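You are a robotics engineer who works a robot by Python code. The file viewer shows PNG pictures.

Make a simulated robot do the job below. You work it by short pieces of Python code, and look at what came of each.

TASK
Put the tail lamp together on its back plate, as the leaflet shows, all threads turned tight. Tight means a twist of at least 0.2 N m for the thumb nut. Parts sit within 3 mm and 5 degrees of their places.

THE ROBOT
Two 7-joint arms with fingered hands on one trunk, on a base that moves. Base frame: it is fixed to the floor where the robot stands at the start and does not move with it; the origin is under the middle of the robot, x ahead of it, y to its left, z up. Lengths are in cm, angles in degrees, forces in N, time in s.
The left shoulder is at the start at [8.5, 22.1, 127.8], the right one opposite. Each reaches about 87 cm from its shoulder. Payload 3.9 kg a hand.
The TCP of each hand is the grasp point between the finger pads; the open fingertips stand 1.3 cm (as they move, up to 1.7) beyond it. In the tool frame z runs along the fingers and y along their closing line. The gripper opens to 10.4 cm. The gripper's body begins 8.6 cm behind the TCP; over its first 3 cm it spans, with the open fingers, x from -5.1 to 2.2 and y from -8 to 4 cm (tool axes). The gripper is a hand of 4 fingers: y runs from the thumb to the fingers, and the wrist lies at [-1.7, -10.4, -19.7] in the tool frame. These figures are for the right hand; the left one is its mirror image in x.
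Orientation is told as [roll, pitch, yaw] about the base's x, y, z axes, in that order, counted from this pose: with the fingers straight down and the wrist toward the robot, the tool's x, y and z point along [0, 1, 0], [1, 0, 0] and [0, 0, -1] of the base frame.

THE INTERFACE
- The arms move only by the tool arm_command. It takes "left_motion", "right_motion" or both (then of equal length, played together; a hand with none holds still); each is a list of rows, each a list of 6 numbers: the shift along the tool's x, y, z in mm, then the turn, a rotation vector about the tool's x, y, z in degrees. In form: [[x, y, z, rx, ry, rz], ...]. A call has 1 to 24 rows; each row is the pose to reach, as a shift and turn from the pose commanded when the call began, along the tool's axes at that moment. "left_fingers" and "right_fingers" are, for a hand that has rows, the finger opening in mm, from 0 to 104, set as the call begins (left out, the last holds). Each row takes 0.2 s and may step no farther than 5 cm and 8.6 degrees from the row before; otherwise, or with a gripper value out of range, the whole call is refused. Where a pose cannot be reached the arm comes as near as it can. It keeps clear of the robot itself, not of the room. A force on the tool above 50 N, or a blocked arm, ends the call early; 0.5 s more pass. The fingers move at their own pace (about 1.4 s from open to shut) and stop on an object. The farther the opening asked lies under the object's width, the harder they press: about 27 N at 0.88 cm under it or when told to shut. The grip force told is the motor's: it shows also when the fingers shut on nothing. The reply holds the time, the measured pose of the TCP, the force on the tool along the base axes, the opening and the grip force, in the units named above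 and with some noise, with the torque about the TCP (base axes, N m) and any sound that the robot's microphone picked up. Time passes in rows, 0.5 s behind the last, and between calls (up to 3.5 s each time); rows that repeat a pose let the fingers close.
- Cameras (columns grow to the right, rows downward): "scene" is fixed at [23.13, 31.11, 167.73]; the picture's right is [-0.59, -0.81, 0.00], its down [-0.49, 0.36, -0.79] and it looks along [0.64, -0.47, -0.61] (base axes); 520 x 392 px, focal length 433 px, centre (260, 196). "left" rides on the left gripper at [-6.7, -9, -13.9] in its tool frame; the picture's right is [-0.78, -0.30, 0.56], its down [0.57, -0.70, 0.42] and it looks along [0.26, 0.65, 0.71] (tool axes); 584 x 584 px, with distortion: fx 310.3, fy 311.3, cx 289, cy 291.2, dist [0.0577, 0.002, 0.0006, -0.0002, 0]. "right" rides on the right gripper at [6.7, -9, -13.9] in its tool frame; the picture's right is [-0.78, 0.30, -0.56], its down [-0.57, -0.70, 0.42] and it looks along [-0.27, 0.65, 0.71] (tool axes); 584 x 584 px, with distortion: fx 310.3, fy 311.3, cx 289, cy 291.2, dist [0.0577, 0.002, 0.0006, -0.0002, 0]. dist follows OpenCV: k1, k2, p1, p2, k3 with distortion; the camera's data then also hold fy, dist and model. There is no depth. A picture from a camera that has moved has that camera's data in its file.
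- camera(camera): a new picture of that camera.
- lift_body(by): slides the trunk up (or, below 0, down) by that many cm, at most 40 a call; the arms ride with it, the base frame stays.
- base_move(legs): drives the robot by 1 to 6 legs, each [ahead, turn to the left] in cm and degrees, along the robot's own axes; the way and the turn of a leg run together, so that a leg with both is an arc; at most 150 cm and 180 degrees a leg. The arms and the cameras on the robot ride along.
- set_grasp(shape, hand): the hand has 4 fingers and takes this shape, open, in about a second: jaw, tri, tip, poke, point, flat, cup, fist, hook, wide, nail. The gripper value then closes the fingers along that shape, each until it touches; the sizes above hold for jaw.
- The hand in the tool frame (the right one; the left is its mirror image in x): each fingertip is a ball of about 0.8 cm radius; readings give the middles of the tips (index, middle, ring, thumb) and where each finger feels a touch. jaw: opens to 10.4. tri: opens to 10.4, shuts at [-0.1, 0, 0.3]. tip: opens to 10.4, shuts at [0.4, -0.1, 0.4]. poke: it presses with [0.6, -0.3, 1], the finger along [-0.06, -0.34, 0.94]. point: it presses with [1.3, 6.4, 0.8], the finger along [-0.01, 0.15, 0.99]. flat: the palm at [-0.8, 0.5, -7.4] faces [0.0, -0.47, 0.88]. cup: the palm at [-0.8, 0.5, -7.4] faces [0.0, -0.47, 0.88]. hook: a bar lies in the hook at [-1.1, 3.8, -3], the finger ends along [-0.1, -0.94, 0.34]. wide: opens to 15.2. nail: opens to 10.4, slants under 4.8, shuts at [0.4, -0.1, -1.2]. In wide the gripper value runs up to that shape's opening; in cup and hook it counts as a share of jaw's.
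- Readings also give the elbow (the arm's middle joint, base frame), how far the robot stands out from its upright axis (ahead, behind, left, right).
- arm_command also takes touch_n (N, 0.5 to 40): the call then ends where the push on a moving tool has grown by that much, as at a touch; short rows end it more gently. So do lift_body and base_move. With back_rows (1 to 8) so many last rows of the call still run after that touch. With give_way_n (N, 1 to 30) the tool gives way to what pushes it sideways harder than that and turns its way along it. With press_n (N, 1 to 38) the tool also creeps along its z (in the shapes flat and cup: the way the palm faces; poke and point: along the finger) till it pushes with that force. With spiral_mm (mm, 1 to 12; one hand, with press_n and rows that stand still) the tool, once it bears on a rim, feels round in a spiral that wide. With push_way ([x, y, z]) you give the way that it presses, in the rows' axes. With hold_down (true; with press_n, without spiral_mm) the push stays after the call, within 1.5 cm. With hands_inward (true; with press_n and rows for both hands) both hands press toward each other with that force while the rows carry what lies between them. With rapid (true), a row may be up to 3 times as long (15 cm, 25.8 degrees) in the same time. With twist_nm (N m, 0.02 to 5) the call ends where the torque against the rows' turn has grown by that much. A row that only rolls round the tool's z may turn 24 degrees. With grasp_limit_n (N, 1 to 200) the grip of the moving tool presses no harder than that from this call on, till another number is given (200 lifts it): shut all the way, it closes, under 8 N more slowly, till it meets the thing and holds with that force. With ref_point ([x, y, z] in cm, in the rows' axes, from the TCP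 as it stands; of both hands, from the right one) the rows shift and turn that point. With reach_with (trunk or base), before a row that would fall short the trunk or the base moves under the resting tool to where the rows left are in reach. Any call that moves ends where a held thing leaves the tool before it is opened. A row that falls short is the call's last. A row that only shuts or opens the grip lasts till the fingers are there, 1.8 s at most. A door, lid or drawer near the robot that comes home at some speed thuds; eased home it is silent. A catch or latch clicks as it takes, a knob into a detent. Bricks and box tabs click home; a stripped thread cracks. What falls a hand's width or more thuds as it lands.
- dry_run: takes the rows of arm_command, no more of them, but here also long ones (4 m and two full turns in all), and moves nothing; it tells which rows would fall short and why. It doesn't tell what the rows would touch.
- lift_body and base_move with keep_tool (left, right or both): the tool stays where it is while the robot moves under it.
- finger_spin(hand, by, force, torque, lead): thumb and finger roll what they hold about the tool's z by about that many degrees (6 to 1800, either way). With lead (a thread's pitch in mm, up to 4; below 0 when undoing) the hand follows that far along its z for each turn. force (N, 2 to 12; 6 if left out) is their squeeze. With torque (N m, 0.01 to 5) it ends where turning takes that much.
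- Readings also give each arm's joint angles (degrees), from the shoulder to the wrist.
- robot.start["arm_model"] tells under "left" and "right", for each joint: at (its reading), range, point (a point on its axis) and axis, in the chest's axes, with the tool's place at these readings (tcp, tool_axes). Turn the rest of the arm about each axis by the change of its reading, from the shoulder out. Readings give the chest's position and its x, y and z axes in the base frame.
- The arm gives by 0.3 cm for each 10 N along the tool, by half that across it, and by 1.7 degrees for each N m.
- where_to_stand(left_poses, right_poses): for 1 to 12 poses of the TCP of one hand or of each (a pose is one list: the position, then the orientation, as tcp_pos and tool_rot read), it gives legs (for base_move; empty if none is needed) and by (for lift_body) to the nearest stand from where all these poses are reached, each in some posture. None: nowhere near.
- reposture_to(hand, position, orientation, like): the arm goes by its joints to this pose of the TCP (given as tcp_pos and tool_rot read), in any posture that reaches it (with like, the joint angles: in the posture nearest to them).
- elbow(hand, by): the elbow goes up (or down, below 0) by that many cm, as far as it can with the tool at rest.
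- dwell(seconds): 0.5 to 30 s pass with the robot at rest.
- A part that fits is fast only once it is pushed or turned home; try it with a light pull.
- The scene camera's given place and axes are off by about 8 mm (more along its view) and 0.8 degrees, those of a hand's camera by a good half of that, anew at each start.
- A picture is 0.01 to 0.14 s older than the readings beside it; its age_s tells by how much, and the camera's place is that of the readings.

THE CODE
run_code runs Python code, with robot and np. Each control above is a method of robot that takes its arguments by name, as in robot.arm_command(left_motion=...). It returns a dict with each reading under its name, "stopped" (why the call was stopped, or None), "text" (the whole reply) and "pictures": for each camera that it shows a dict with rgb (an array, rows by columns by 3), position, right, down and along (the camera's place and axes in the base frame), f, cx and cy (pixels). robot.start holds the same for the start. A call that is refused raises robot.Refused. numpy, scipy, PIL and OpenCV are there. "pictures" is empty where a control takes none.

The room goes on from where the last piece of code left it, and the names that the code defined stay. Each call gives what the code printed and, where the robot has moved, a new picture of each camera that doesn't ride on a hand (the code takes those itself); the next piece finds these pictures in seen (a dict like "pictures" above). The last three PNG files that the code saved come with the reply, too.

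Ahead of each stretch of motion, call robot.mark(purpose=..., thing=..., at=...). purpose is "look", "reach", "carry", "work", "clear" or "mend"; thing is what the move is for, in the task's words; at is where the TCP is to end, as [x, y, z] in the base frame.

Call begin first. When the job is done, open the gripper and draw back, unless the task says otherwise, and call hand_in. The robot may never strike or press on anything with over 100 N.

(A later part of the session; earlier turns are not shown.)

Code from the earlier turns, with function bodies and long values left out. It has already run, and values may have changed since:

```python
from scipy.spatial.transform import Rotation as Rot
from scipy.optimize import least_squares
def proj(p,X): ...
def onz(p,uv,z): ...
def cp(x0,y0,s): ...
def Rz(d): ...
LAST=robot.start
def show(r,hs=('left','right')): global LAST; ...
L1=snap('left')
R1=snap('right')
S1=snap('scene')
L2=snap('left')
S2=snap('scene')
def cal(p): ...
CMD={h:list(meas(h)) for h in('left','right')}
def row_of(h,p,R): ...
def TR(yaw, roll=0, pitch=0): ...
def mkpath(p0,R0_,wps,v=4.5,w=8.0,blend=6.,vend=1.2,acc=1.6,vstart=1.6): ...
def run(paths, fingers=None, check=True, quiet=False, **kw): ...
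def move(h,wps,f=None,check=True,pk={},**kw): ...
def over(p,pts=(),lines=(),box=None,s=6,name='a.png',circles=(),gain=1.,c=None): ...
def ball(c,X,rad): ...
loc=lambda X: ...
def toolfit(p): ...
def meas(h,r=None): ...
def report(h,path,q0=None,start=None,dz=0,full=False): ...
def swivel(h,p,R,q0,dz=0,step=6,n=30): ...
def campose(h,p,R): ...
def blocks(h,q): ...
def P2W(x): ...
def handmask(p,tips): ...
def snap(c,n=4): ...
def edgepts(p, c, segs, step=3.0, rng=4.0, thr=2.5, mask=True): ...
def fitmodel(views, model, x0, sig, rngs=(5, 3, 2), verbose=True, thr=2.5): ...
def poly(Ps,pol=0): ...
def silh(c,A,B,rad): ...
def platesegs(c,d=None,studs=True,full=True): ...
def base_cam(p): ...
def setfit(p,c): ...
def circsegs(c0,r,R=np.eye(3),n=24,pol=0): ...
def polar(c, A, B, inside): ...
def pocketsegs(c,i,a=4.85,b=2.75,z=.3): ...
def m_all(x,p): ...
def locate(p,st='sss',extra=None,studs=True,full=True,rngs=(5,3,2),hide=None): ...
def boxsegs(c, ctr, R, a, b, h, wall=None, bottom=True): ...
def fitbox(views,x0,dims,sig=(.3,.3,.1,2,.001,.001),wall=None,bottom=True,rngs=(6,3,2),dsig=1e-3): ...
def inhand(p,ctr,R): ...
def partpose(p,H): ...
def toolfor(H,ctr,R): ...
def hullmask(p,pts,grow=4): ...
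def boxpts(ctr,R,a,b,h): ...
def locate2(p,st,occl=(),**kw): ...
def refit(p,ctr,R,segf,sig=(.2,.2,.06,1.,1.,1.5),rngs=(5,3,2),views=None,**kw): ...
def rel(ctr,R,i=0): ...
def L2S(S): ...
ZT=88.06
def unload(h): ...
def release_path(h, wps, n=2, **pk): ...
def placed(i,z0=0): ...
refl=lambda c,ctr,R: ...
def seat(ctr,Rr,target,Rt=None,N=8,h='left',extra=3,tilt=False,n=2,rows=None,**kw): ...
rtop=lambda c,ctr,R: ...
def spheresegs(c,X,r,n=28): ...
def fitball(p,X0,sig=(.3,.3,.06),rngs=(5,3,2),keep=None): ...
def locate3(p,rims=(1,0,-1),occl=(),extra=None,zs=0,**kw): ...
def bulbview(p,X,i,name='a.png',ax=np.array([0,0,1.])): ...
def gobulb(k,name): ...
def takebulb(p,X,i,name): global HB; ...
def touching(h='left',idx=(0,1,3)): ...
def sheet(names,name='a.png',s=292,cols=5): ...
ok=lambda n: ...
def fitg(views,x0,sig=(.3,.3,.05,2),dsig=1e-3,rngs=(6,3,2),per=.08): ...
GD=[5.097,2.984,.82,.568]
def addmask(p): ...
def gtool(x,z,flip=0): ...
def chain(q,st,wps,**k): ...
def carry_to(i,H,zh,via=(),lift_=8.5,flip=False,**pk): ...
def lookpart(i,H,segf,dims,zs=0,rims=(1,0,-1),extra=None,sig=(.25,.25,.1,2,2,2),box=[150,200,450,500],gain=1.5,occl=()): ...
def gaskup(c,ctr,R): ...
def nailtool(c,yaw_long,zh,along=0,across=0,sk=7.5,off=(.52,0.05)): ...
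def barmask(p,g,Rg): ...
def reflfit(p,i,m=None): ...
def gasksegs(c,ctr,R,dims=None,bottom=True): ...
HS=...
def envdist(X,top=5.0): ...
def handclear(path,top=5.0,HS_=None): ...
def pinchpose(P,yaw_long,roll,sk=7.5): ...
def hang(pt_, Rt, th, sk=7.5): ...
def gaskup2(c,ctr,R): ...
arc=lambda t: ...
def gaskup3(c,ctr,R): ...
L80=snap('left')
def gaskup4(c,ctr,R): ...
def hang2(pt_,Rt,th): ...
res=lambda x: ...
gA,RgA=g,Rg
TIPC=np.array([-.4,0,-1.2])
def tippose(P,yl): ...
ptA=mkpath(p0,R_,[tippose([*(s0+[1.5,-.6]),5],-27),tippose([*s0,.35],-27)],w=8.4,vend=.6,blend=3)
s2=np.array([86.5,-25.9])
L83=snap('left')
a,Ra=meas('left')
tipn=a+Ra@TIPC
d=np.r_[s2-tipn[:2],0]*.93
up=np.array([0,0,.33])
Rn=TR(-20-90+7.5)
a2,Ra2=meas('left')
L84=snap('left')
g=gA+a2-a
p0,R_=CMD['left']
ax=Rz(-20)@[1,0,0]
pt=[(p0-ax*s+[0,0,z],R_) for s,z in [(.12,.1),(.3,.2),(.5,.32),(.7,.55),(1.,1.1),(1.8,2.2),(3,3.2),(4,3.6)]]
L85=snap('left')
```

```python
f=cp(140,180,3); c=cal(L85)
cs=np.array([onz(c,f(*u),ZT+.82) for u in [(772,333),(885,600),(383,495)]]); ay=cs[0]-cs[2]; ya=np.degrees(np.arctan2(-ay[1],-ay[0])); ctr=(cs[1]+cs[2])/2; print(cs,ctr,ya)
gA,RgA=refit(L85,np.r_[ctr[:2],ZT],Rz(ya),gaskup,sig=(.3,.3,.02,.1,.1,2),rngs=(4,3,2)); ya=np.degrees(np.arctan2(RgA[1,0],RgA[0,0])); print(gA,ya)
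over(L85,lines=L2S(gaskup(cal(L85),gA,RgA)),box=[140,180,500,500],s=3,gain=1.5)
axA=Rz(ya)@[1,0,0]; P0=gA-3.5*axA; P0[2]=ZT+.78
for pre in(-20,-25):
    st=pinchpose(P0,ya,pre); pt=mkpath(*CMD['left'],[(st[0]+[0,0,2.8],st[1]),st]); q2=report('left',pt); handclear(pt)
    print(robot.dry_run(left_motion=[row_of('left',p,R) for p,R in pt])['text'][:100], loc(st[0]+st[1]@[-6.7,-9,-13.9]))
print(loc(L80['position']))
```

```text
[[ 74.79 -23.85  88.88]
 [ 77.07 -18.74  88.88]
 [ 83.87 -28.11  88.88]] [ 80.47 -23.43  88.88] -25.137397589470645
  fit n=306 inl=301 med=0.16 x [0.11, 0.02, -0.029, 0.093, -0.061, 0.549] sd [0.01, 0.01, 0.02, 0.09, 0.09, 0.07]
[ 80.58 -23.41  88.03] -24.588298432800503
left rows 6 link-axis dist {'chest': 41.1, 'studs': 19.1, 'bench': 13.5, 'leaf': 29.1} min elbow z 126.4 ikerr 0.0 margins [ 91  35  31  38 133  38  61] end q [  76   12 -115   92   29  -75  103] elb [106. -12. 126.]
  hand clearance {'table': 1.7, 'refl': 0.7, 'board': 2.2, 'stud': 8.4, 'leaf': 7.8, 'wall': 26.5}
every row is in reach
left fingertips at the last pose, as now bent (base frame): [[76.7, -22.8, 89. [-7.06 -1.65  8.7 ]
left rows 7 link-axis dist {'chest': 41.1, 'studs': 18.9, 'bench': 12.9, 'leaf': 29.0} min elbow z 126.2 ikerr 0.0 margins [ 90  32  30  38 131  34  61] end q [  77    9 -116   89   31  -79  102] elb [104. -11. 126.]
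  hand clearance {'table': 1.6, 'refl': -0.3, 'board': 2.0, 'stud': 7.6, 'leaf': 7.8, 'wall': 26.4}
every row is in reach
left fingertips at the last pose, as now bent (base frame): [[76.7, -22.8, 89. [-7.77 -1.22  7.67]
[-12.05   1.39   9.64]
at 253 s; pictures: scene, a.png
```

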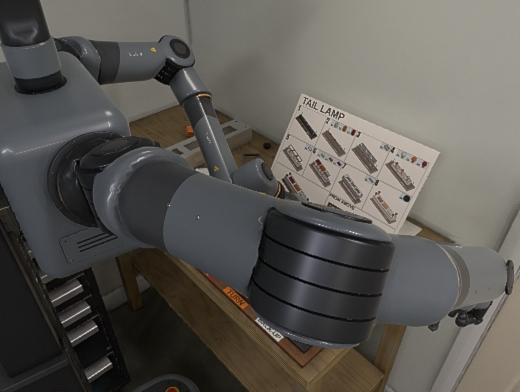

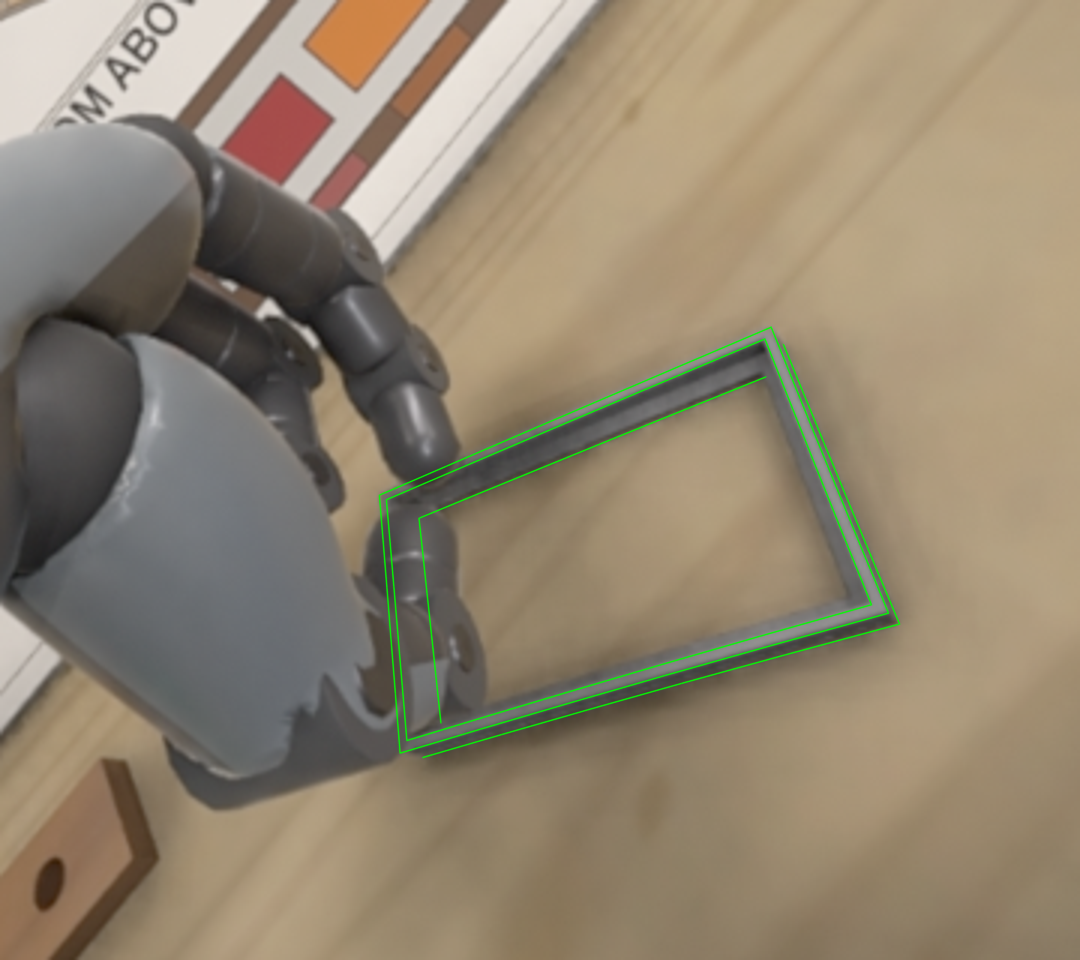

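```python
for k,(S_,Lp) in enumerate([(S1,L1),(S2,L2)]):
    X_=Lp['position']; c=cal(S_); u=proj(c,X_); print(u,np.linalg.norm(X_-c['position']))
    over(S_,pts=[X_],lines=[ball(c,X_,3)],box=[int(max(0,u[0]-50)),int(max(0,u[1]-45)),int(u[0]+60),int(u[1]+70)],s=7,gain=1.5,name='ab'[k]+'.png')
```

```text
[-159.5  110.2] 107.84368108296798
Traceback (most recent call last):
  File "code164", line 3, in <module>
    over(S_,pts=[X_],lines=[ball(c,X_,3)],box=[int(max(0,u[0]-50)),int(max(0,u[1]-45)),int(u[0]+60),int(u[1]+70)],s=7,gain=1.5,name='ab'[k]+'.png')
    ~~~~^^^^^^^^^^^^^^^^^^^^^^^^^^^^^^^^^^^^^^^^^^^^^^^^^^^^^^^^^^^^^^^^^^^^^^^^^^^^^^^^^^^^^^^^^^^^^^^^^^^^^^^^^^^^^^^^^^^^^^^^^^^^^^^^^^^^^^^^^^^
  File "code19", line 8, in over
    im=np.array(Image.fromarray(a).crop(box).resize((int((x1-x0)*s),int((y1-y0)*s)),Image.BICUBIC))
                ~~~~~~~~~~~~~~~~~~~~~~~^^^^^
ValueError: Coordinate 'right' is less than 'left'
at 253 s; pictures: none, as the robot has not moved
```

```python
for k,(S_,Lp) in enumerate([(S1,R1),(S2,L2)]):
    X_=Lp['position']; S_['cam']='scene'; c=cal(S_); u=proj(c,X_); print(u,np.linalg.norm(X_-c['position']))
    over(S_,pts=[X_],lines=[ball(c,X_,3)],box=[int(max(0,u[0]-50)),int(max(0,u[1]-45)),int(u[0]+60),int(u[1]+70)],s=7,gain=1.5,name='ab'[k]+'.png')
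```

```text
[39.81 71.53] 87.55120358210412
[243.2  61.3] 100.22134998854594
at 253 s; pictures: a.png, b.png
```

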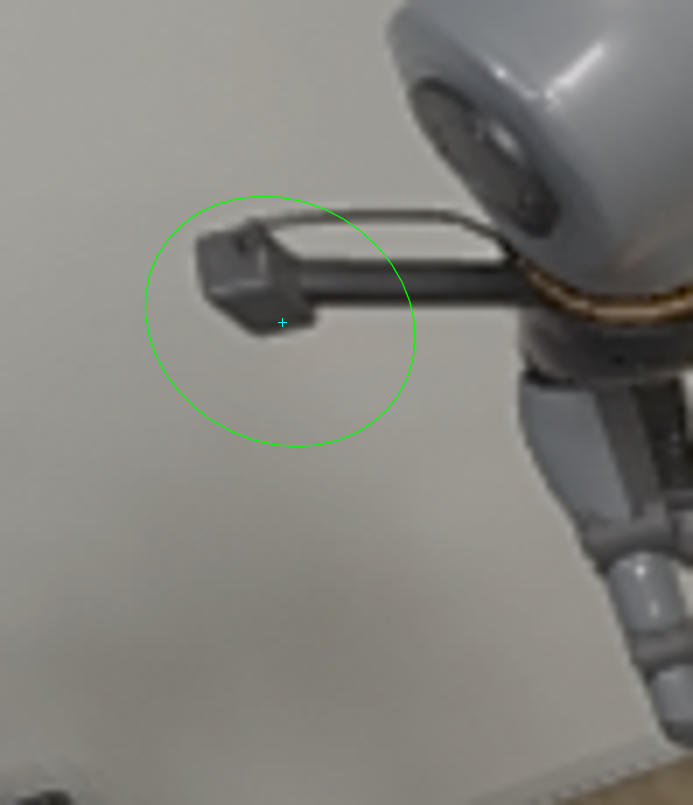

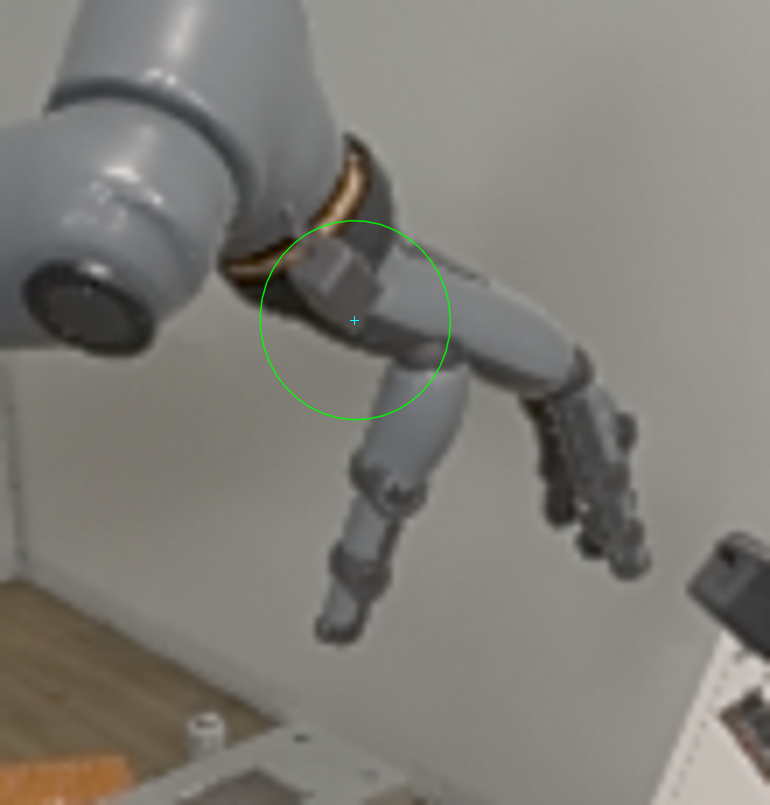

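```python
HS=[(t,1.6 if np.allclose(t,[-6.7,-9,-13.9]) else rad) for t,rad in HS]
pre=-27; PIN=np.array([-.55,-.08,-.65]); P0=gA-3.6*axA; P0[2]=ZT+.78
st=pinchpose(P0,ya,pre); zt=st[1][:,2]; pre_=st[0]-zt*.78+[0,0,.12]
pt=mkpath(*CMD['left'],[(pre_+[0,0,3.],st[1]),(pre_+[0,0,1.1],st[1])],w=6,vend=.8,blend=1.5); report('left',pt); handclear(pt+[st])
robot.mark(purpose='mend',thing='gasket',at=list(st[0]))
r=run({'left':pt},{'left':67},grasp_limit_n=10); print(LAST['left_fingertips'])
L86=snap('left'); L86['mask']|=hullmask(L86,placed(0,.3),3)|hullmask(L86,placed(-1),3)
a,Ra=meas('left'); print([(RgA.T@(a+Ra@np.array(t)-gA)).round(2) for t in LAST['left_fingertips']])
over(L86,lines=L2S(gaskup(cal(L86),gA,RgA)),box=[140,180,500,500],s=3,gain=1.5);
```

```text
left rows 8 link-axis dist {'chest': 41.1, 'studs': 19.1, 'bench': 14.6, 'leaf': 29.0} min elbow z 127.3 ikerr 0.0 margins [ 89  32  32  37 130  31  61] end q [  79    9 -114   91   33  -82  100] elb [103. -12. 127.]
  hand clearance {'table': 1.6, 'refl': 0.6, 'board': 1.9, 'stud': 8.6, 'leaf': 7.8, 'wall': 26.4}
t 255.2 stopped: None base [88.52, 25.73, -93.2] chest [88.43, 25.74, 133.76]
  left [77.72, -22.21, 90.34] [26.8, -3.2, -107.6] F [0.2, 0.6, -0.6] T [-0.02, -0.01, -0.02] gap 6.67 gf 0.2 q [79.5, 8.6, -114.9, 90.7, 34.0, -82.3, 100.7] elb [103.44, -11.58, 127.42]
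  + left joints allow a turn about the tool's z of [70.0, -60.0]
  err [-0.04 -0.1  -0.11] [0.24 0.02 0.24]
[[-1.09, 3.95, 0.12], [1.07, -0.29, -4.58], [2.99, -0.67, -5.32], [-0.03, -4.22, -0.05]]
[array([-3.59, -4.17,  1.92]), array([-4.32,  0.3 ,  6.84]), array([-3.  ,  0.93,  8.34]), array([-3.72,  4.06,  2.08])]
at 255 s; pictures: scene, a.png
```

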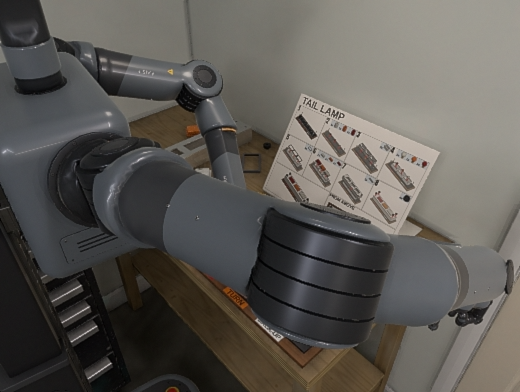

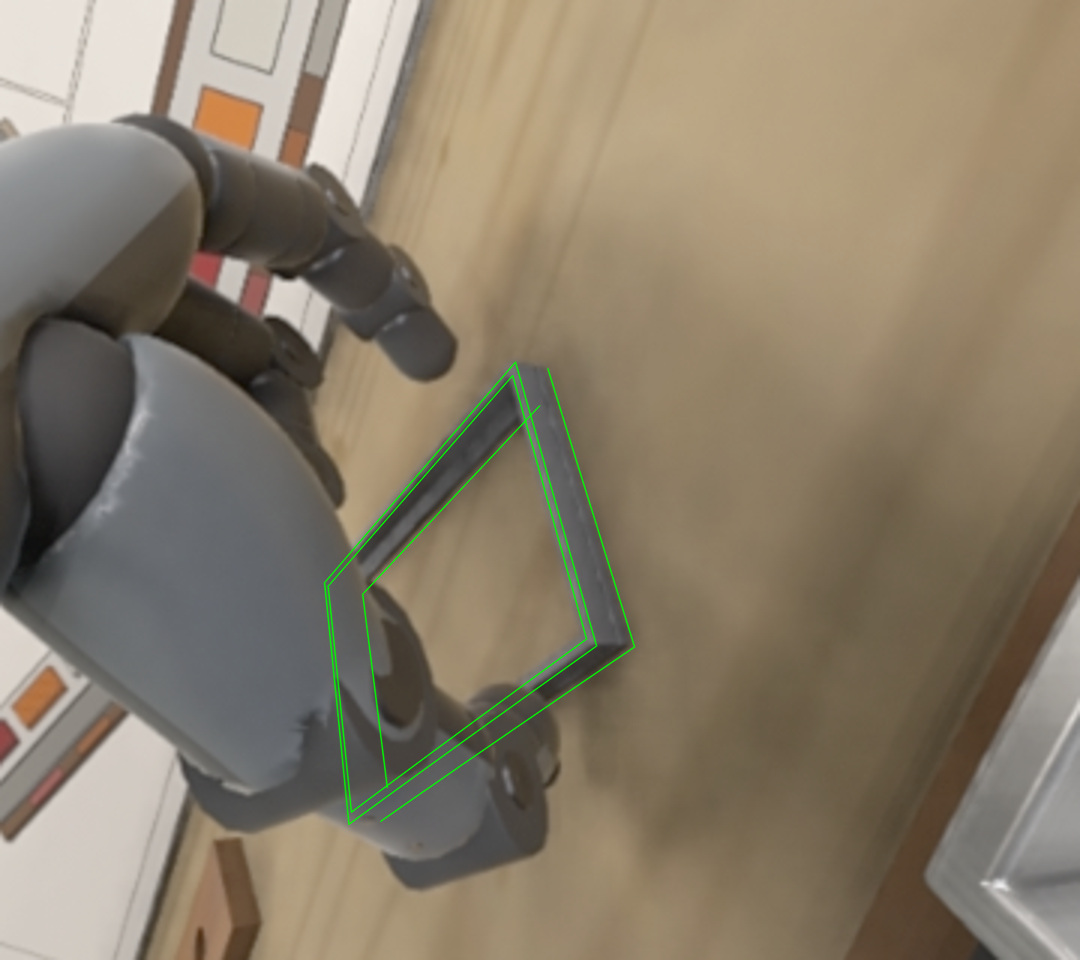

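```python
r=move('left',[(pre_-[0,0,.1],st[1])],touch_n=4,pk=dict(v=.4,vend=.25,acc=.1,vstart=.4))
a,Ra=meas('left'); print(a-pre_)
p0,R_=CMD['left']; d=st[0]-[0,0,.3]-a; print(d)
r=run({'left':[(p0+d*.3,R_),(p0+d*.6,R_),(p0+d*.85,R_),(p0+d,R_),(p0+d,R_),(p0+d,R_)]},{'left':0},grasp_limit_n=4)
a,Ra=meas('left'); print(a+Ra@PIN-[0,0,ZT],LAST['left_fingertips'])
L87=snap('left'); L87['mask']|=hullmask(L87,placed(0,.3),3)|hullmask(L87,placed(-1),3)
g,Rg=refit(L87,gA,RgA,gaskup4,sig=(.3,.3,.1,2,1,2),rngs=(4,3,2)); print(g,Rg.T@(a+Ra@PIN-g))
over(L87,lines=L2S(gaskup4(cal(L87),g,Rg)),box=[160,240,400,480],s=4,gain=1.5);
```

```text
rows 4
t 256.9 stopped: stopped in row 4 (left hand): the force on the tool changed by as much as was asked; the commanded pose now lies on the row's line, as far along as the tool got base [88.52, 25.73, -93.2] chest [88.4, 25.75, 133.75]
  left [77.55, -22.17, 89.3] [26.8, -3.3, -107.5] F [0.4, -0.1, 1.0] T [0.04, 0.02, 0.02] gap 6.67 gf 0.0 q [78.3, 7.7, -115.5, 89.0, 33.3, -81.8, 100.9] elb [103.12, -11.08, 126.19]
  + left_touch [None, None, None, [-0.43, -4.46, 1.06]]
  + left joints allow a turn about the tool's z of [70.0, -50.0]
  + stopped in row 4 (left hand) the force on the tool changed by as much as was asked; the commanded pose now lies on the row's line, as far along as the tool got
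[-0.03 -0.07  0.14]
[ 0.36 -0.08 -1.25]
t 258.4 stopped: None base [88.52, 25.73, -93.2] chest [88.34, 25.98, 133.75]
  left [77.8, -22.21, 88.48] [26.5, -3.4, -108.0] F [-1.0, 1.8, 11.4] T [0.13, 0.06, 0.06] gap 5.36 gf 4.4 q [77.3, 7.6, -116.3, 87.9, 32.1, -80.7, 101.0] elb [103.04, -11.52, 126.18]
  + left_mean force [-0.84, 1.55, 11.68]
  + left_touch [[-1.26, 3.18, -0.42], None, None, [-0.27, -3.21, -0.23]]
  + right_mean force [0.02, 0.07, 0.35]
  + left joints allow a turn about the tool's z of [70.0, -50.0]
  err [-0.26  0.11  0.26] [ 0.11  0.24 -0.04]
[ 77.04 -21.8    0.74] [[-1.01, 3.52, -0.92], [1.03, -0.31, -5.21], [2.93, -0.71, -5.98], [0.11, -3.62, -0.78]]
Traceback (most recent call last):
  File "code57", line 19, in refit
    x,sd=fitmodel(views or [p],mdl,np.zeros(6),sig,rngs=rngs,**kw); return ctr+x[:3],Rot.from_rotvec(np.radians(x[3:])).as_matrix()@R
         ~~~~~~~~^^^^^^^^^^^^^^^^^^^^^^^^^^^^^^^^^^^^^^^^^^^^^^^^^
  File "code50", line 62, in fitmodel
    s=least_squares(res,x,x_scale=sig,max_nfev=25); x=s.x
  File "code50", line 61, in res
    e=raw(x); k=max(.45,rg*.25); return np.r_[np.sign(e)*k*np.sqrt(np.log1p((e/k)**2))/.8,(x-x0)/sig]
  File "code50", line 59, in raw
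    return np.concatenate(r)
           ~~~~~~~~~~~~~~^^^
ValueError: need at least one array to concatenate
at 258 s; pictures: scene
```

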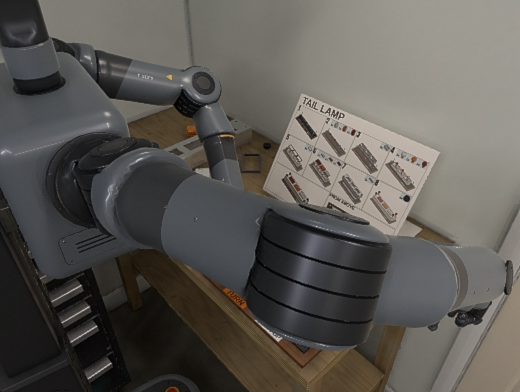

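```python
L87['mask']=handmask(L87,L87['tips'])
g,Rg=refit(L87,gA,RgA,gaskup4,sig=(.3,.3,.1,2,1,2),rngs=(4,3,2)); print(g,np.degrees(Rot.from_matrix(Rg).as_rotvec()),Rg.T@(a+Ra@PIN-g))
over(L87,lines=L2S(gaskup4(cal(L87),g,Rg)),box=[160,240,400,480],s=4,gain=1.5);
HA=inhand(L87,g,Rg)
p0,R_=CMD['left']; Pp=p0+R_@PIN; yl=-26
wps=[pinchpose(Pp+[0,-.3,4.5],ya,pre+5),pinchpose([74,-21.2,ZT+9.3],yl,25),pinchpose([73,-20.7,ZT+9.0],yl,84)]
pk=dict(vstart=.8,acc=1.,v=4.5,w=8.2,blend=4,vend=2.5)
pt=mkpath(*CMD['left'],wps,**pk); report('left',pt); handclear(pt[3:])
print([round(float(min(p[2] for p in boxpts(p_+R__@HA[0],R__@HA[1],*GD[:3]))-ZT),1) for p_,R__ in pt])
```

```text
fit n=72 inl=61 med=0.25 x [-0.268, -0.081, 0.007, 0.636, -0.013, -1.309] sd [0.07, 0.11, 0.08, 0.35, 0.71, 0.56]
[ 80.31 -23.49  88.04] [  0.73   0.08 -25.9 ] [-3.68  0.1   0.75]
left rows 17 link-axis dist {'chest': 28.0, 'studs': 9.9, 'bench': 4.7, 'leaf': 16.4} min elbow z 113.9 ikerr 0.0 margins [ 89  31  31  36 131  34  55] end q [ 36  32 -81  82  20  21 115] elb [120.  -2. 114.]
  hand clearance {'table': 3.7, 'refl': 5.2, 'board': 5.1, 'stud': 6.4, 'leaf': 6.5, 'wall': 26.2}
[0.5, 2.0, 3.3, 3.1, 2.7, 2.3, 2.1, 1.9, 1.7, 1.2, 0.7, 0.5, 0.4, 0.3, 0.4, 0.5, 0.7]
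at 258 s; pictures: a.png
```

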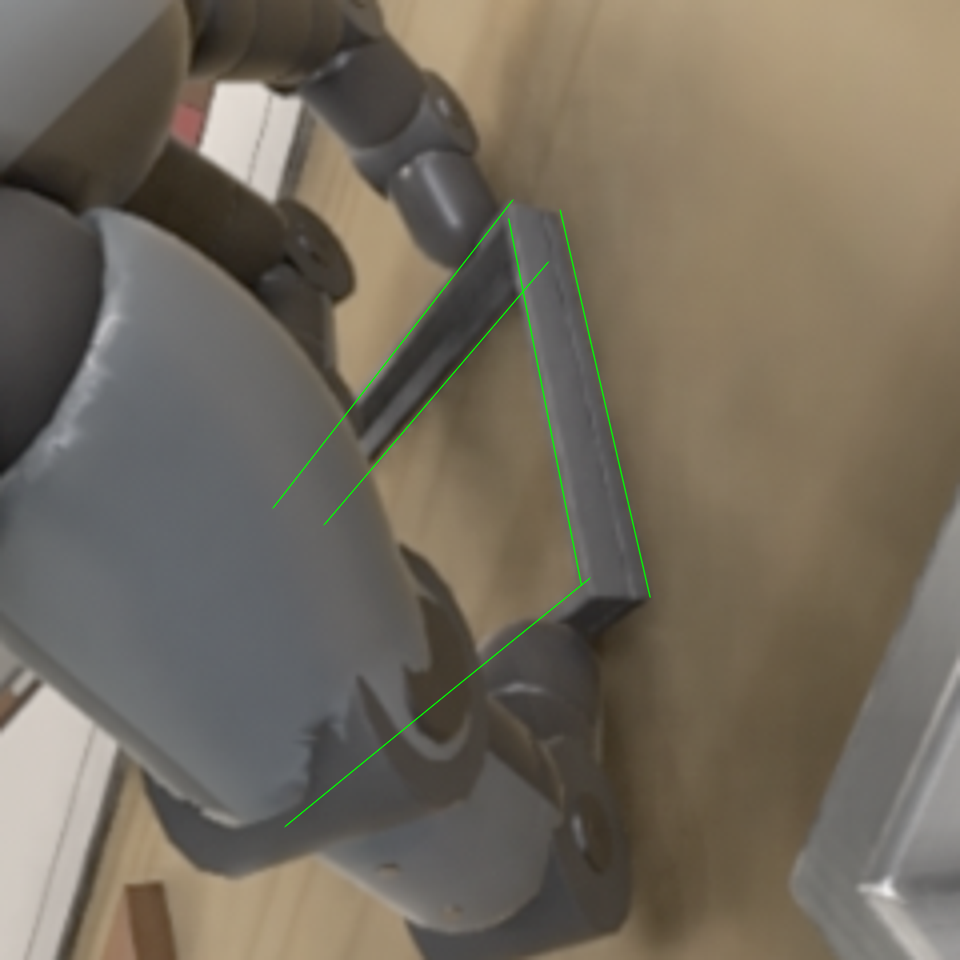

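```python
wps=[pinchpose(Pp+[0,-.3,4.8],ya,pre+5),pinchpose([74,-21.2,ZT+9.9],yl,25),pinchpose([73,-20.7,ZT+9.5],yl,85)]
pt=mkpath(*CMD['left'],wps,**pk)
robot.mark(purpose='mend',thing='gasket',at=list(wps[-1][0]))
r=run({'left':pt}); print(LAST['left_fingertips'])
L88=snap('left'); pt_,Rt=toolfit(L88); g,Rg=hang2(pt_,Rt,0)
g,Rg=refit(L88,g,Rg,gaskup4,sig=(.2,.2,.2,2,2,2),rngs=(4,3,2))
def gang(Rg): return np.degrees(np.arctan2(-Rg[2,0],Rg[:2,0]@(Rz(yl)@[1,0,0])[:2]))%360
low=min(p[2] for p in boxpts(g,Rg,*GD[:3]))-ZT; print('angle',gang(Rg),'low',low,Rg.T@(pt_+Rt@PIN-g))
over(L88,lines=L2S(gaskup4(cal(L88),g,Rg)),box=[160,240,400,480],s=4,gain=1.5);
```

```text
t 262.3 stopped: None base [88.52, 25.73, -93.2] chest [88.33, 25.84, 133.76]
  left [72.45, -20.44, 96.72] [-84.8, 7.6, -115.4] F [0.0, -0.4, -0.4] T [-0.02, 0.02, 0.06] gap 5.44 gf 4.1 q [36.9, 32.5, -81.5, 82.1, 21.2, 22.2, 115.5] elb [120.25, -1.75, 114.05]
  + left_touch [[-1.08, 2.9, -0.57], None, None, [-0.27, -3.06, -0.65]]
  + left joints allow a turn about the tool's z of [60.0, -60.0]
  err [ 0.05  0.01 -0.33] [ 0.01 -0.07 -0.23]
[[-0.94, 3.42, -0.76], [1.13, -0.27, -5.38], [2.98, -0.62, -6.09], [-0.21, -3.73, -0.83]]
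  fit n=62 inl=52 med=0.26 x [-0.206, 0.065, -0.019, -1.418, 0.036, -2.785] sd [0.16, 0.05, 0.08, 0.62, 1.21, 1.39]
angle 111.4017416541502 low 0.8425049218031972 [-3.77  0.18  0.97]
at 262 s; pictures: scene, a.png
```

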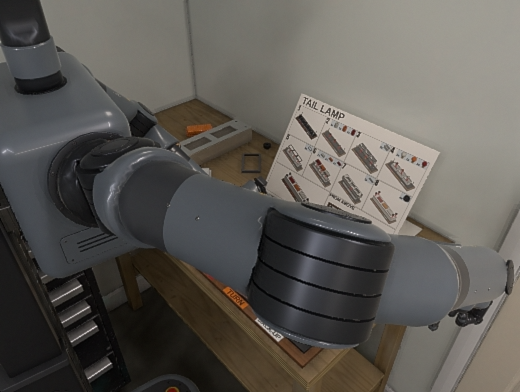

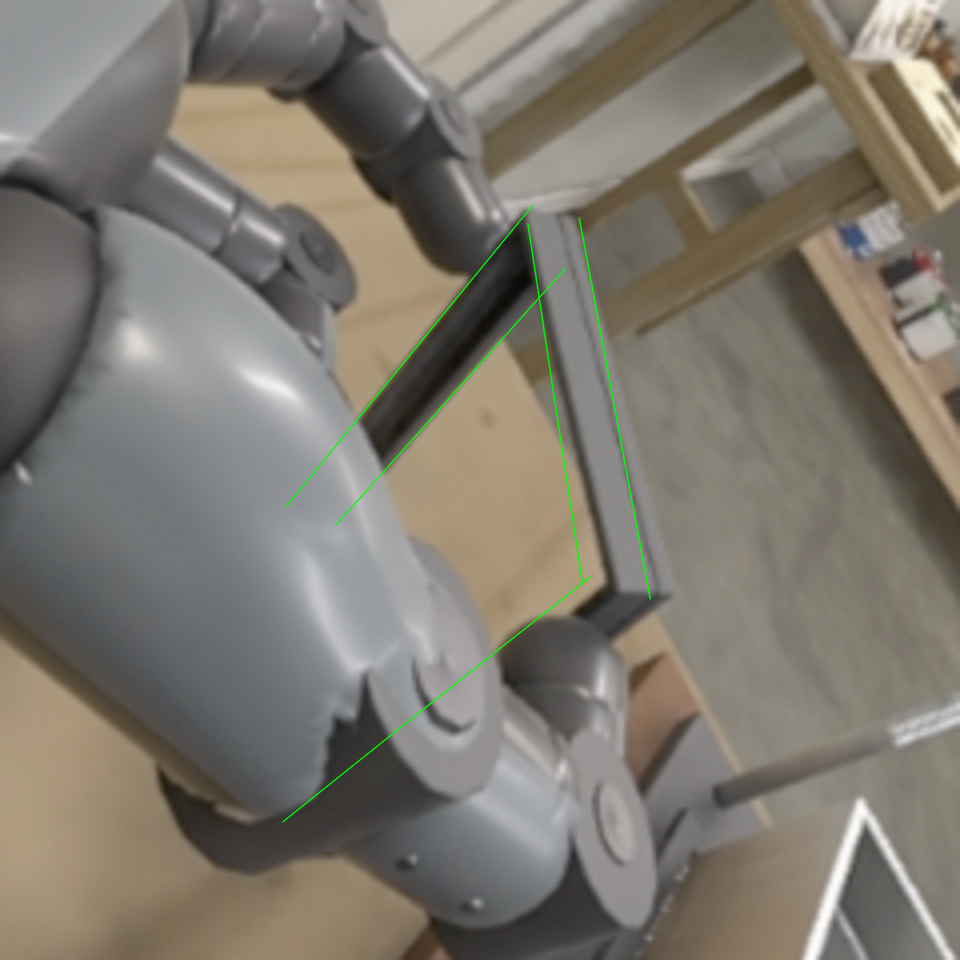

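```python
p0,R_=CMD['left']; Pp=p0+R_@PIN; h0=Pp[2]-ZT; print(h0); dv=Rz(-25)@[1,0,0]
prof=[(.7,.35,85),(1.8,.8,84.5),(3.0,1.3,83),(4.2,1.8,81),(5.4,2.35,78),(6.5,3.0,74),(7.5,3.7,69),(8.4,4.4,63),(9.2,5.1,56),(9.8,5.7,48.5),(10.3,6.25,41),(10.7,6.75,33),(11,7.2,25),(11.2,7.55,17),(11.3,7.8,10),(11.35,7.95,4),(11.35,8.0,0)]
pt=[pinchpose(Pp+dv*s-[0,0,z*(h0-1.15)/8],yl,ro) for s,z,ro in prof]
report('left',pt); handclear(pt)
robot.mark(purpose='mend',thing='gasket',at=list(pt[-1][0]))
r=run({'left':pt}); print(LAST['left_fingertips'])
L89=snap('left'); over(L89,box=[140,180,500,500],s=3,gain=1.5);
```

```text
9.336641208884146
left rows 17 link-axis dist {'chest': 28.3, 'studs': 10.2, 'bench': 4.1, 'leaf': 13.8} min elbow z 114.1 ikerr 0.0 margins [ 97  56  34  43 142  64  55] end q [  72   35 -112  100   17  -50  108] elb [117. -11. 128.]
  hand clearance {'table': 1.4, 'refl': 5.9, 'board': 5.2, 'stud': 6.6, 'leaf': 2.6, 'wall': 21.5}
t 265.1 stopped: stopped in row 13 (left hand): the held thing left the tool; the commanded pose is now the measured one base [88.52, 25.73, -93.2] chest [88.48, 25.91, 133.81]
  left [82.27, -25.06, 90.22] [-42.8, 5.1, -110.6] F [-0.8, 0.5, -0.2] T [-0.04, 0.01, 0.02] gap 3.02 gf 0.2 q [51.4, 46.3, -94.4, 91.8, 10.7, -5.5, 114.6] elb [124.63, -5.41, 121.86]
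  + left joints allow a turn about the tool's z of [90.0, -150.0]
  + stopped in row 13 (left hand) the held thing left the tool; the commanded pose is now the measured one
[[-0.9, 1.92, -1.19], [1.14, -0.32, -4.59], [3.0, -0.72, -5.34], [-0.13, -2.52, -1.26]]
at 265 s; pictures: scene, a.png
```

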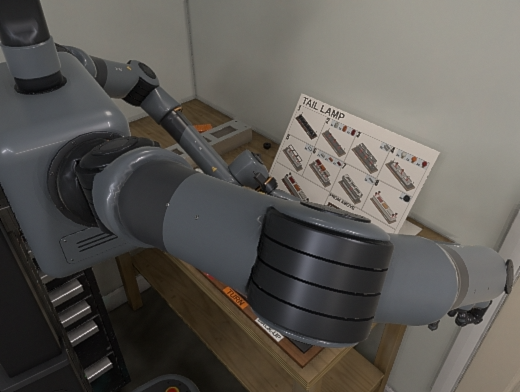

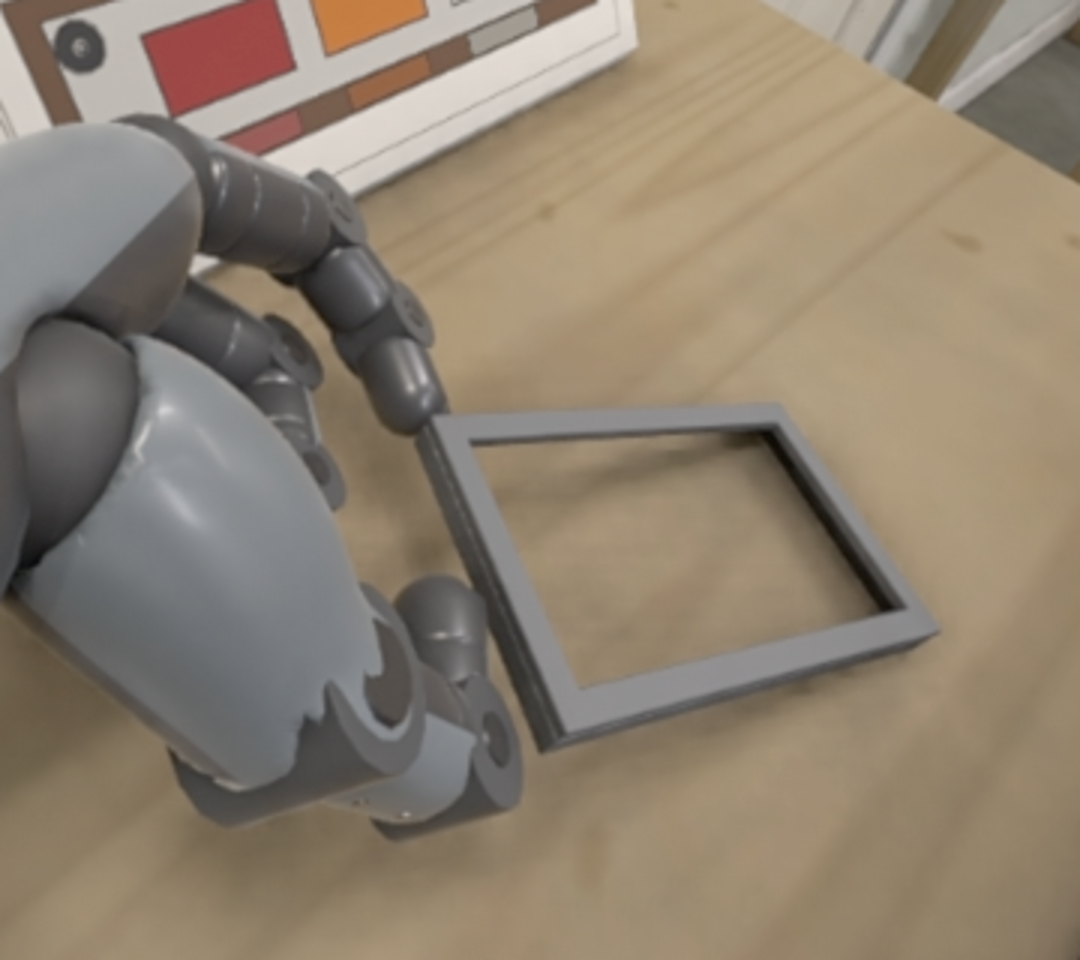

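```python
L89=snap('left'); f=cp(140,180,3); c=cal(L89)
obj=np.array([[5.097,-2.984,.82],[-5.097,-2.984,.82],[-5.097,2.984,.82],[5.097,2.984,.82]]); U=np.array([f(*u) for u in [(432,416),(778,403),(940,631),(562,737)]])
res=lambda x: np.r_[(proj(c,obj@Rot.from_rotvec(x[3:]).as_matrix().T+x[:3])-U).ravel()]
s=least_squares(res,[77,-22,ZT+1,0,0,-.4]); g=s.x[:3]; Rg=Rot.from_rotvec(s.x[3:]).as_matrix(); e=Rot.from_matrix(Rg).as_euler('ZYX',degrees=True); print(g,e,np.abs(s.fun).max())
ya=e[0]; gA=g+Rg@[-5.1,0,0]+Rz(ya)@[5.1,0,0]; gA[2]=ZT; print(gA)
p0,R_=CMD['left']; Pp=p0+R_@PIN; ax=Rz(ya)@[1,0,0]
wps=[pinchpose(Pp+ax*1.6+[0,0,.1],yl,40),pinchpose(Pp+ax*2+[0,0,2.5],ya,20),pinchpose(gA+[0,0,3.6],ya,0)]
pt=mkpath(p0,R_,wps,v=2.5,vstart=.8,acc=.6,w=8,blend=1.5); report('left',pt); handclear(pt)
robot.mark(purpose='reach',thing='gasket',at=list(gA+[0,0,.3]))
r=run({'left':pt},{'left':67},grasp_limit_n=10); print(LAST['left_fingertips'])
L90=snap('left'); over(L90,lines=L2S(gasksegs(cal(L90),gA,Rz(ya))),box=[140,180,500,500],s=3,gain=1.5);
```

```text
[ 78.22 -22.31  89.54] [-15.61 -17.62  -0.99] 0.5655701911632036
[ 78.45 -22.37  88.06]
left rows 9 link-axis dist {'chest': 35.9, 'studs': 16.2, 'bench': 11.2, 'leaf': 17.2} min elbow z 122.5 ikerr 0.0 margins [ 98  50  40  36 140  47  55] end q [  71   27 -106  102   23  -67  112] elb [114. -12. 126.]
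  hand clearance {'table': 1.7, 'refl': 5.6, 'board': 4.3, 'stud': 11.0, 'leaf': 2.7, 'wall': 21.1}
t 267.3 stopped: None base [88.52, 25.73, -93.2] chest [88.27, 25.81, 133.93]
  left [78.76, -22.49, 90.89] [0.1, 0.0, -98.1] F [0.4, 0.2, -1.2] T [0.0, 0.0, -0.04] gap 6.75 gf 0.0 q [70.0, 27.0, -106.0, 101.8, 23.0, -68.2, 112.5] elb [113.4, -11.43, 125.82]
  + left joints allow a turn about the tool's z of [170.0, -100.0]
  err [-0.36  0.14 -0.12] [-0.09 -0.17  0.06]
[[-1.09, 4.03, 0.04], [1.14, -0.32, -4.59], [3.0, -0.72, -5.34], [0.04, -4.18, -0.04]]
at 267 s; pictures: scene, a.png
```

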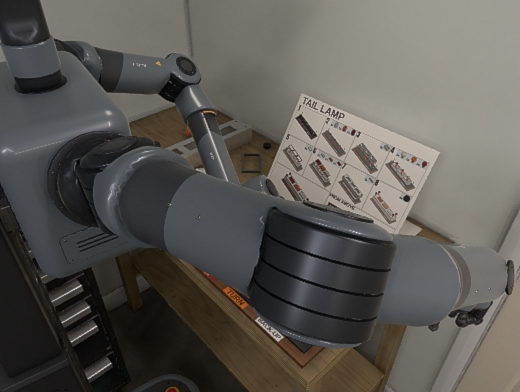

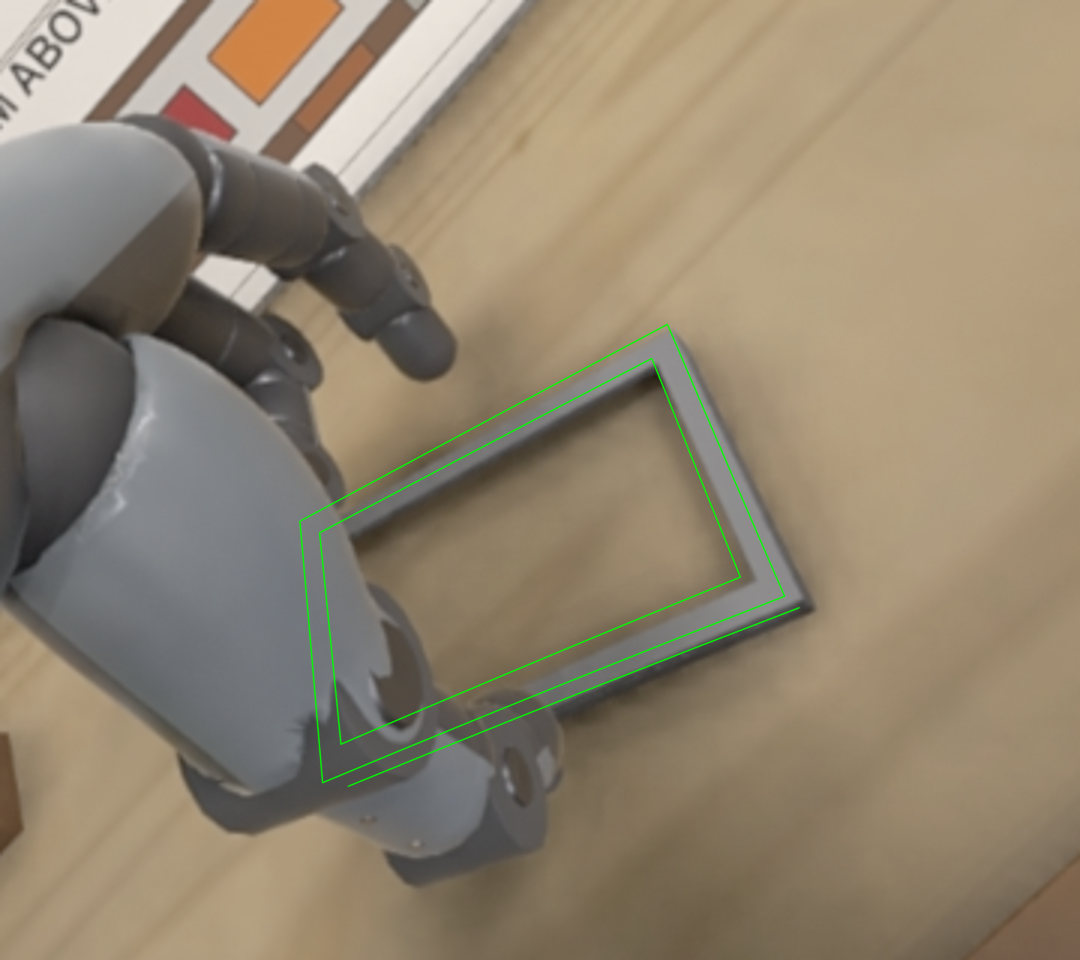

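```python
yawof=lambda R: np.degrees(np.arctan2(R[1,0],R[0,0]))
gA,RgA=refit(L90,gA+Rz(ya)@[-.1,.3,0],Rz(ya+1),gasksegs,sig=(.3,.3,.02,.1,.1,2),rngs=(5,3,2)); ya=yawof(RgA); print(gA,ya)
def pickgasket(g,ya,lim=4):
    st=pinchpose(np.r_[g[:2],ZT+.85],ya,0); pre_=st[0]+[0,0,.9]
    r=move('left',[(pre_+[0,0,.6],st[1]),(pre_-[0,0,.1],st[1])],touch_n=4,pk=dict(v=.6,vend=.25,blend=.3,acc=.15,vstart=.6))
    a,Ra=meas('left'); print(a-pre_)
    p0,R_=CMD['left']; d=st[0]-[0,0,.22]-a; print(d)
    r=run({'left':[(p0+d*.3,R_),(p0+d*.6,R_),(p0+d*.85,R_),(p0+d,R_),(p0+d,R_),(p0+d,R_)]},{'left':0},grasp_limit_n=lim)
    a,Ra=meas('left'); print(a+Ra@PIN-[0,0,ZT],LAST['left_fingertips'])
    p=snap('left'); g,Rg=refit(p,np.r_[g[:2],ZT],Rz(ya),gasksegs,sig=(.3,.3,.05,.5,.5,2),rngs=(5,3,2)); print(g,yawof(Rg),Rg.T@(a+Ra@PIN-g))
    over(p,lines=L2S(gasksegs(cal(p),g,Rg)),box=[180,240,420,480],s=4,gain=1.5)
    return p,inhand(p,g,Rg)
L91,Hh=pickgasket(gA,ya)
```

```text
fit n=198 inl=195 med=0.09 x [-0.05, 0.058, 0.005, -0.01, -0.005, 1.007] sd [0.01, 0.01, 0.02, 0.09, 0.1, 0.12]
[ 78.38 -22.    88.07] -13.606088872047215
rows 5
t 268.7 stopped: None base [88.52, 25.73, -93.2] chest [88.45, 25.73, 133.94]
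  left [79.06, -22.21, 89.14] [0.1, -0.1, -96.0] F [-0.1, 0.0, 0.6] T [-0.02, 0.01, 0.01] gap 6.75 gf 0.0 q [68.7, 25.3, -107.4, 99.5, 22.0, -68.5, 115.3] elb [112.63, -11.23, 124.83]
  + left joints allow a turn about the tool's z of [170.0, -110.0]
  err [ 0.11  0.14 -0.02] [ 0.1  -0.18  0.08]
[ 0.11  0.14 -0.12]
[-0.11 -0.14 -1.  ]
t 270.2 stopped: None base [88.52, 25.73, -93.1] chest [88.38, 26.0, 133.9]
  left [78.85, -22.27, 88.68] [-0.1, -0.1, -96.0] F [0.9, -0.4, 10.2] T [0.09, -0.01, 0.02] gap 5.22 gf 4.5 q [68.1, 24.5, -107.3, 98.1, 21.7, -67.8, 115.1] elb [112.92, -11.18, 124.28]
  + left_mean force [1.0, 0.26, 11.35]
  + left_touch [[-0.87, 2.9, -0.16], None, None, [-0.01, -3.06, -0.34]]
  + right_mean force [-0.13, -0.24, -0.44]
  + left joints allow a turn about the tool's z of [160.0, -100.0]
  !! off by [-0.07  0.    0.62] [-0.09  0.15  0.11]
  err [-0.07  0.    0.62] [-0.09  0.15  0.11]
[ 78.26 -22.07   1.26] [[-1.07, 3.19, -0.87], [1.12, -0.31, -5.23], [2.94, -0.68, -5.98], [0.01, -3.48, -0.96]]
  fit n=185 inl=184 med=0.07 x [0.067, -0.136, 0.007, 0.104, 0.04, -0.365] sd [0.01, 0.02, 0.04, 0.28, 0.33, 0.18]
[ 78.45 -22.13  88.07] -13.970553633787507 [-0.2   0.02  1.25]
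at 270 s; pictures: scene, a.png
```

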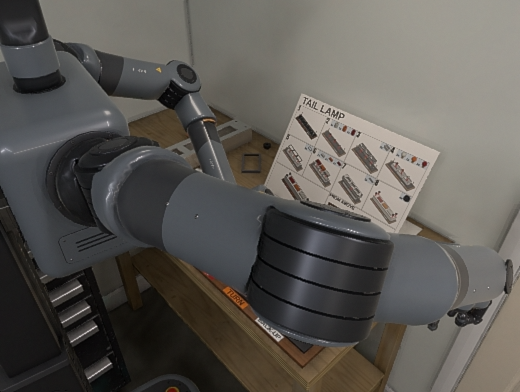

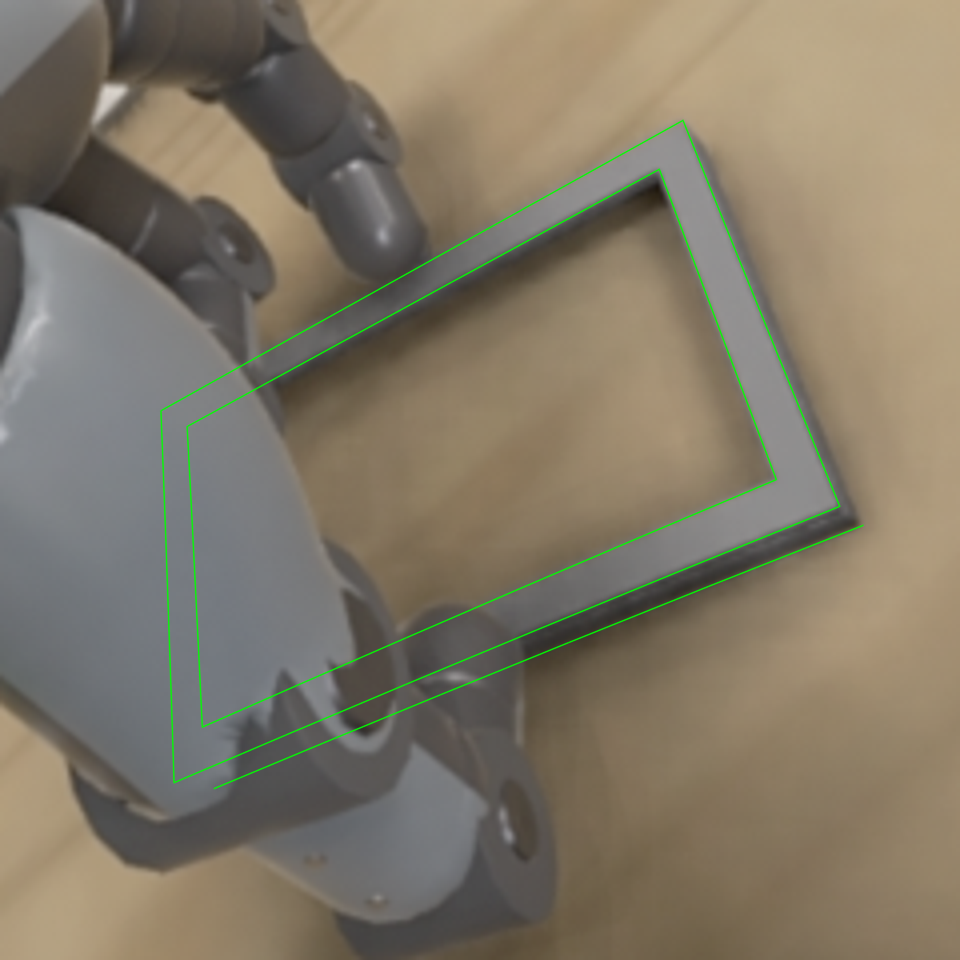

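```python
print(CMD['left'][0],meas('left')[0])
```

```text
[ 78.79 -22.2   88.67] [ 78.79 -22.2   88.67]
at 270 s; pictures: none, as the robot has not moved
```

```python
robot.mark(purpose='mend',thing='gasket',at=[78.8,-22.2,88.3])
p0,R_=CMD['left']; up=np.array([0,0,.3])
r=robot.arm_command(left_motion=[row_of('left',p0+up,R_)]*2,left_fingers=63); show(r,['left']); print(meas('left')[0][2]-ZT,r['left_fingertips'])
L92=snap('left'); over(L92,lines=L2S(gasksegs(cal(L92),*partpose(L91,Hh))),box=[180,240,420,480],s=4,gain=1.5);
```

```text
t 271.1 stopped: None base [88.52, 25.73, -93.2] chest [88.46, 25.65, 133.93]
  left [78.77, -22.16, 88.45] [0.0, -0.2, -96.0] F [0.2, 0.0, 6.3] T [0.21, -0.01, -0.04] gap 5.86 gf 0.0 q [67.9, 24.5, -107.3, 98.2, 21.5, -68.0, 115.2] elb [112.58, -11.21, 123.93]
  + left_touch [None, None, None, [-0.4, -3.67, 0.52]]
  + left joints allow a turn about the tool's z of [160.0, -100.0]
0.5894606940538551 [[-1.01, 3.71, -0.38], [1.12, -0.31, -5.23], [2.99, -0.72, -5.91], [-0.01, -3.88, -0.53]]
at 271 s; pictures: scene, a.png
```

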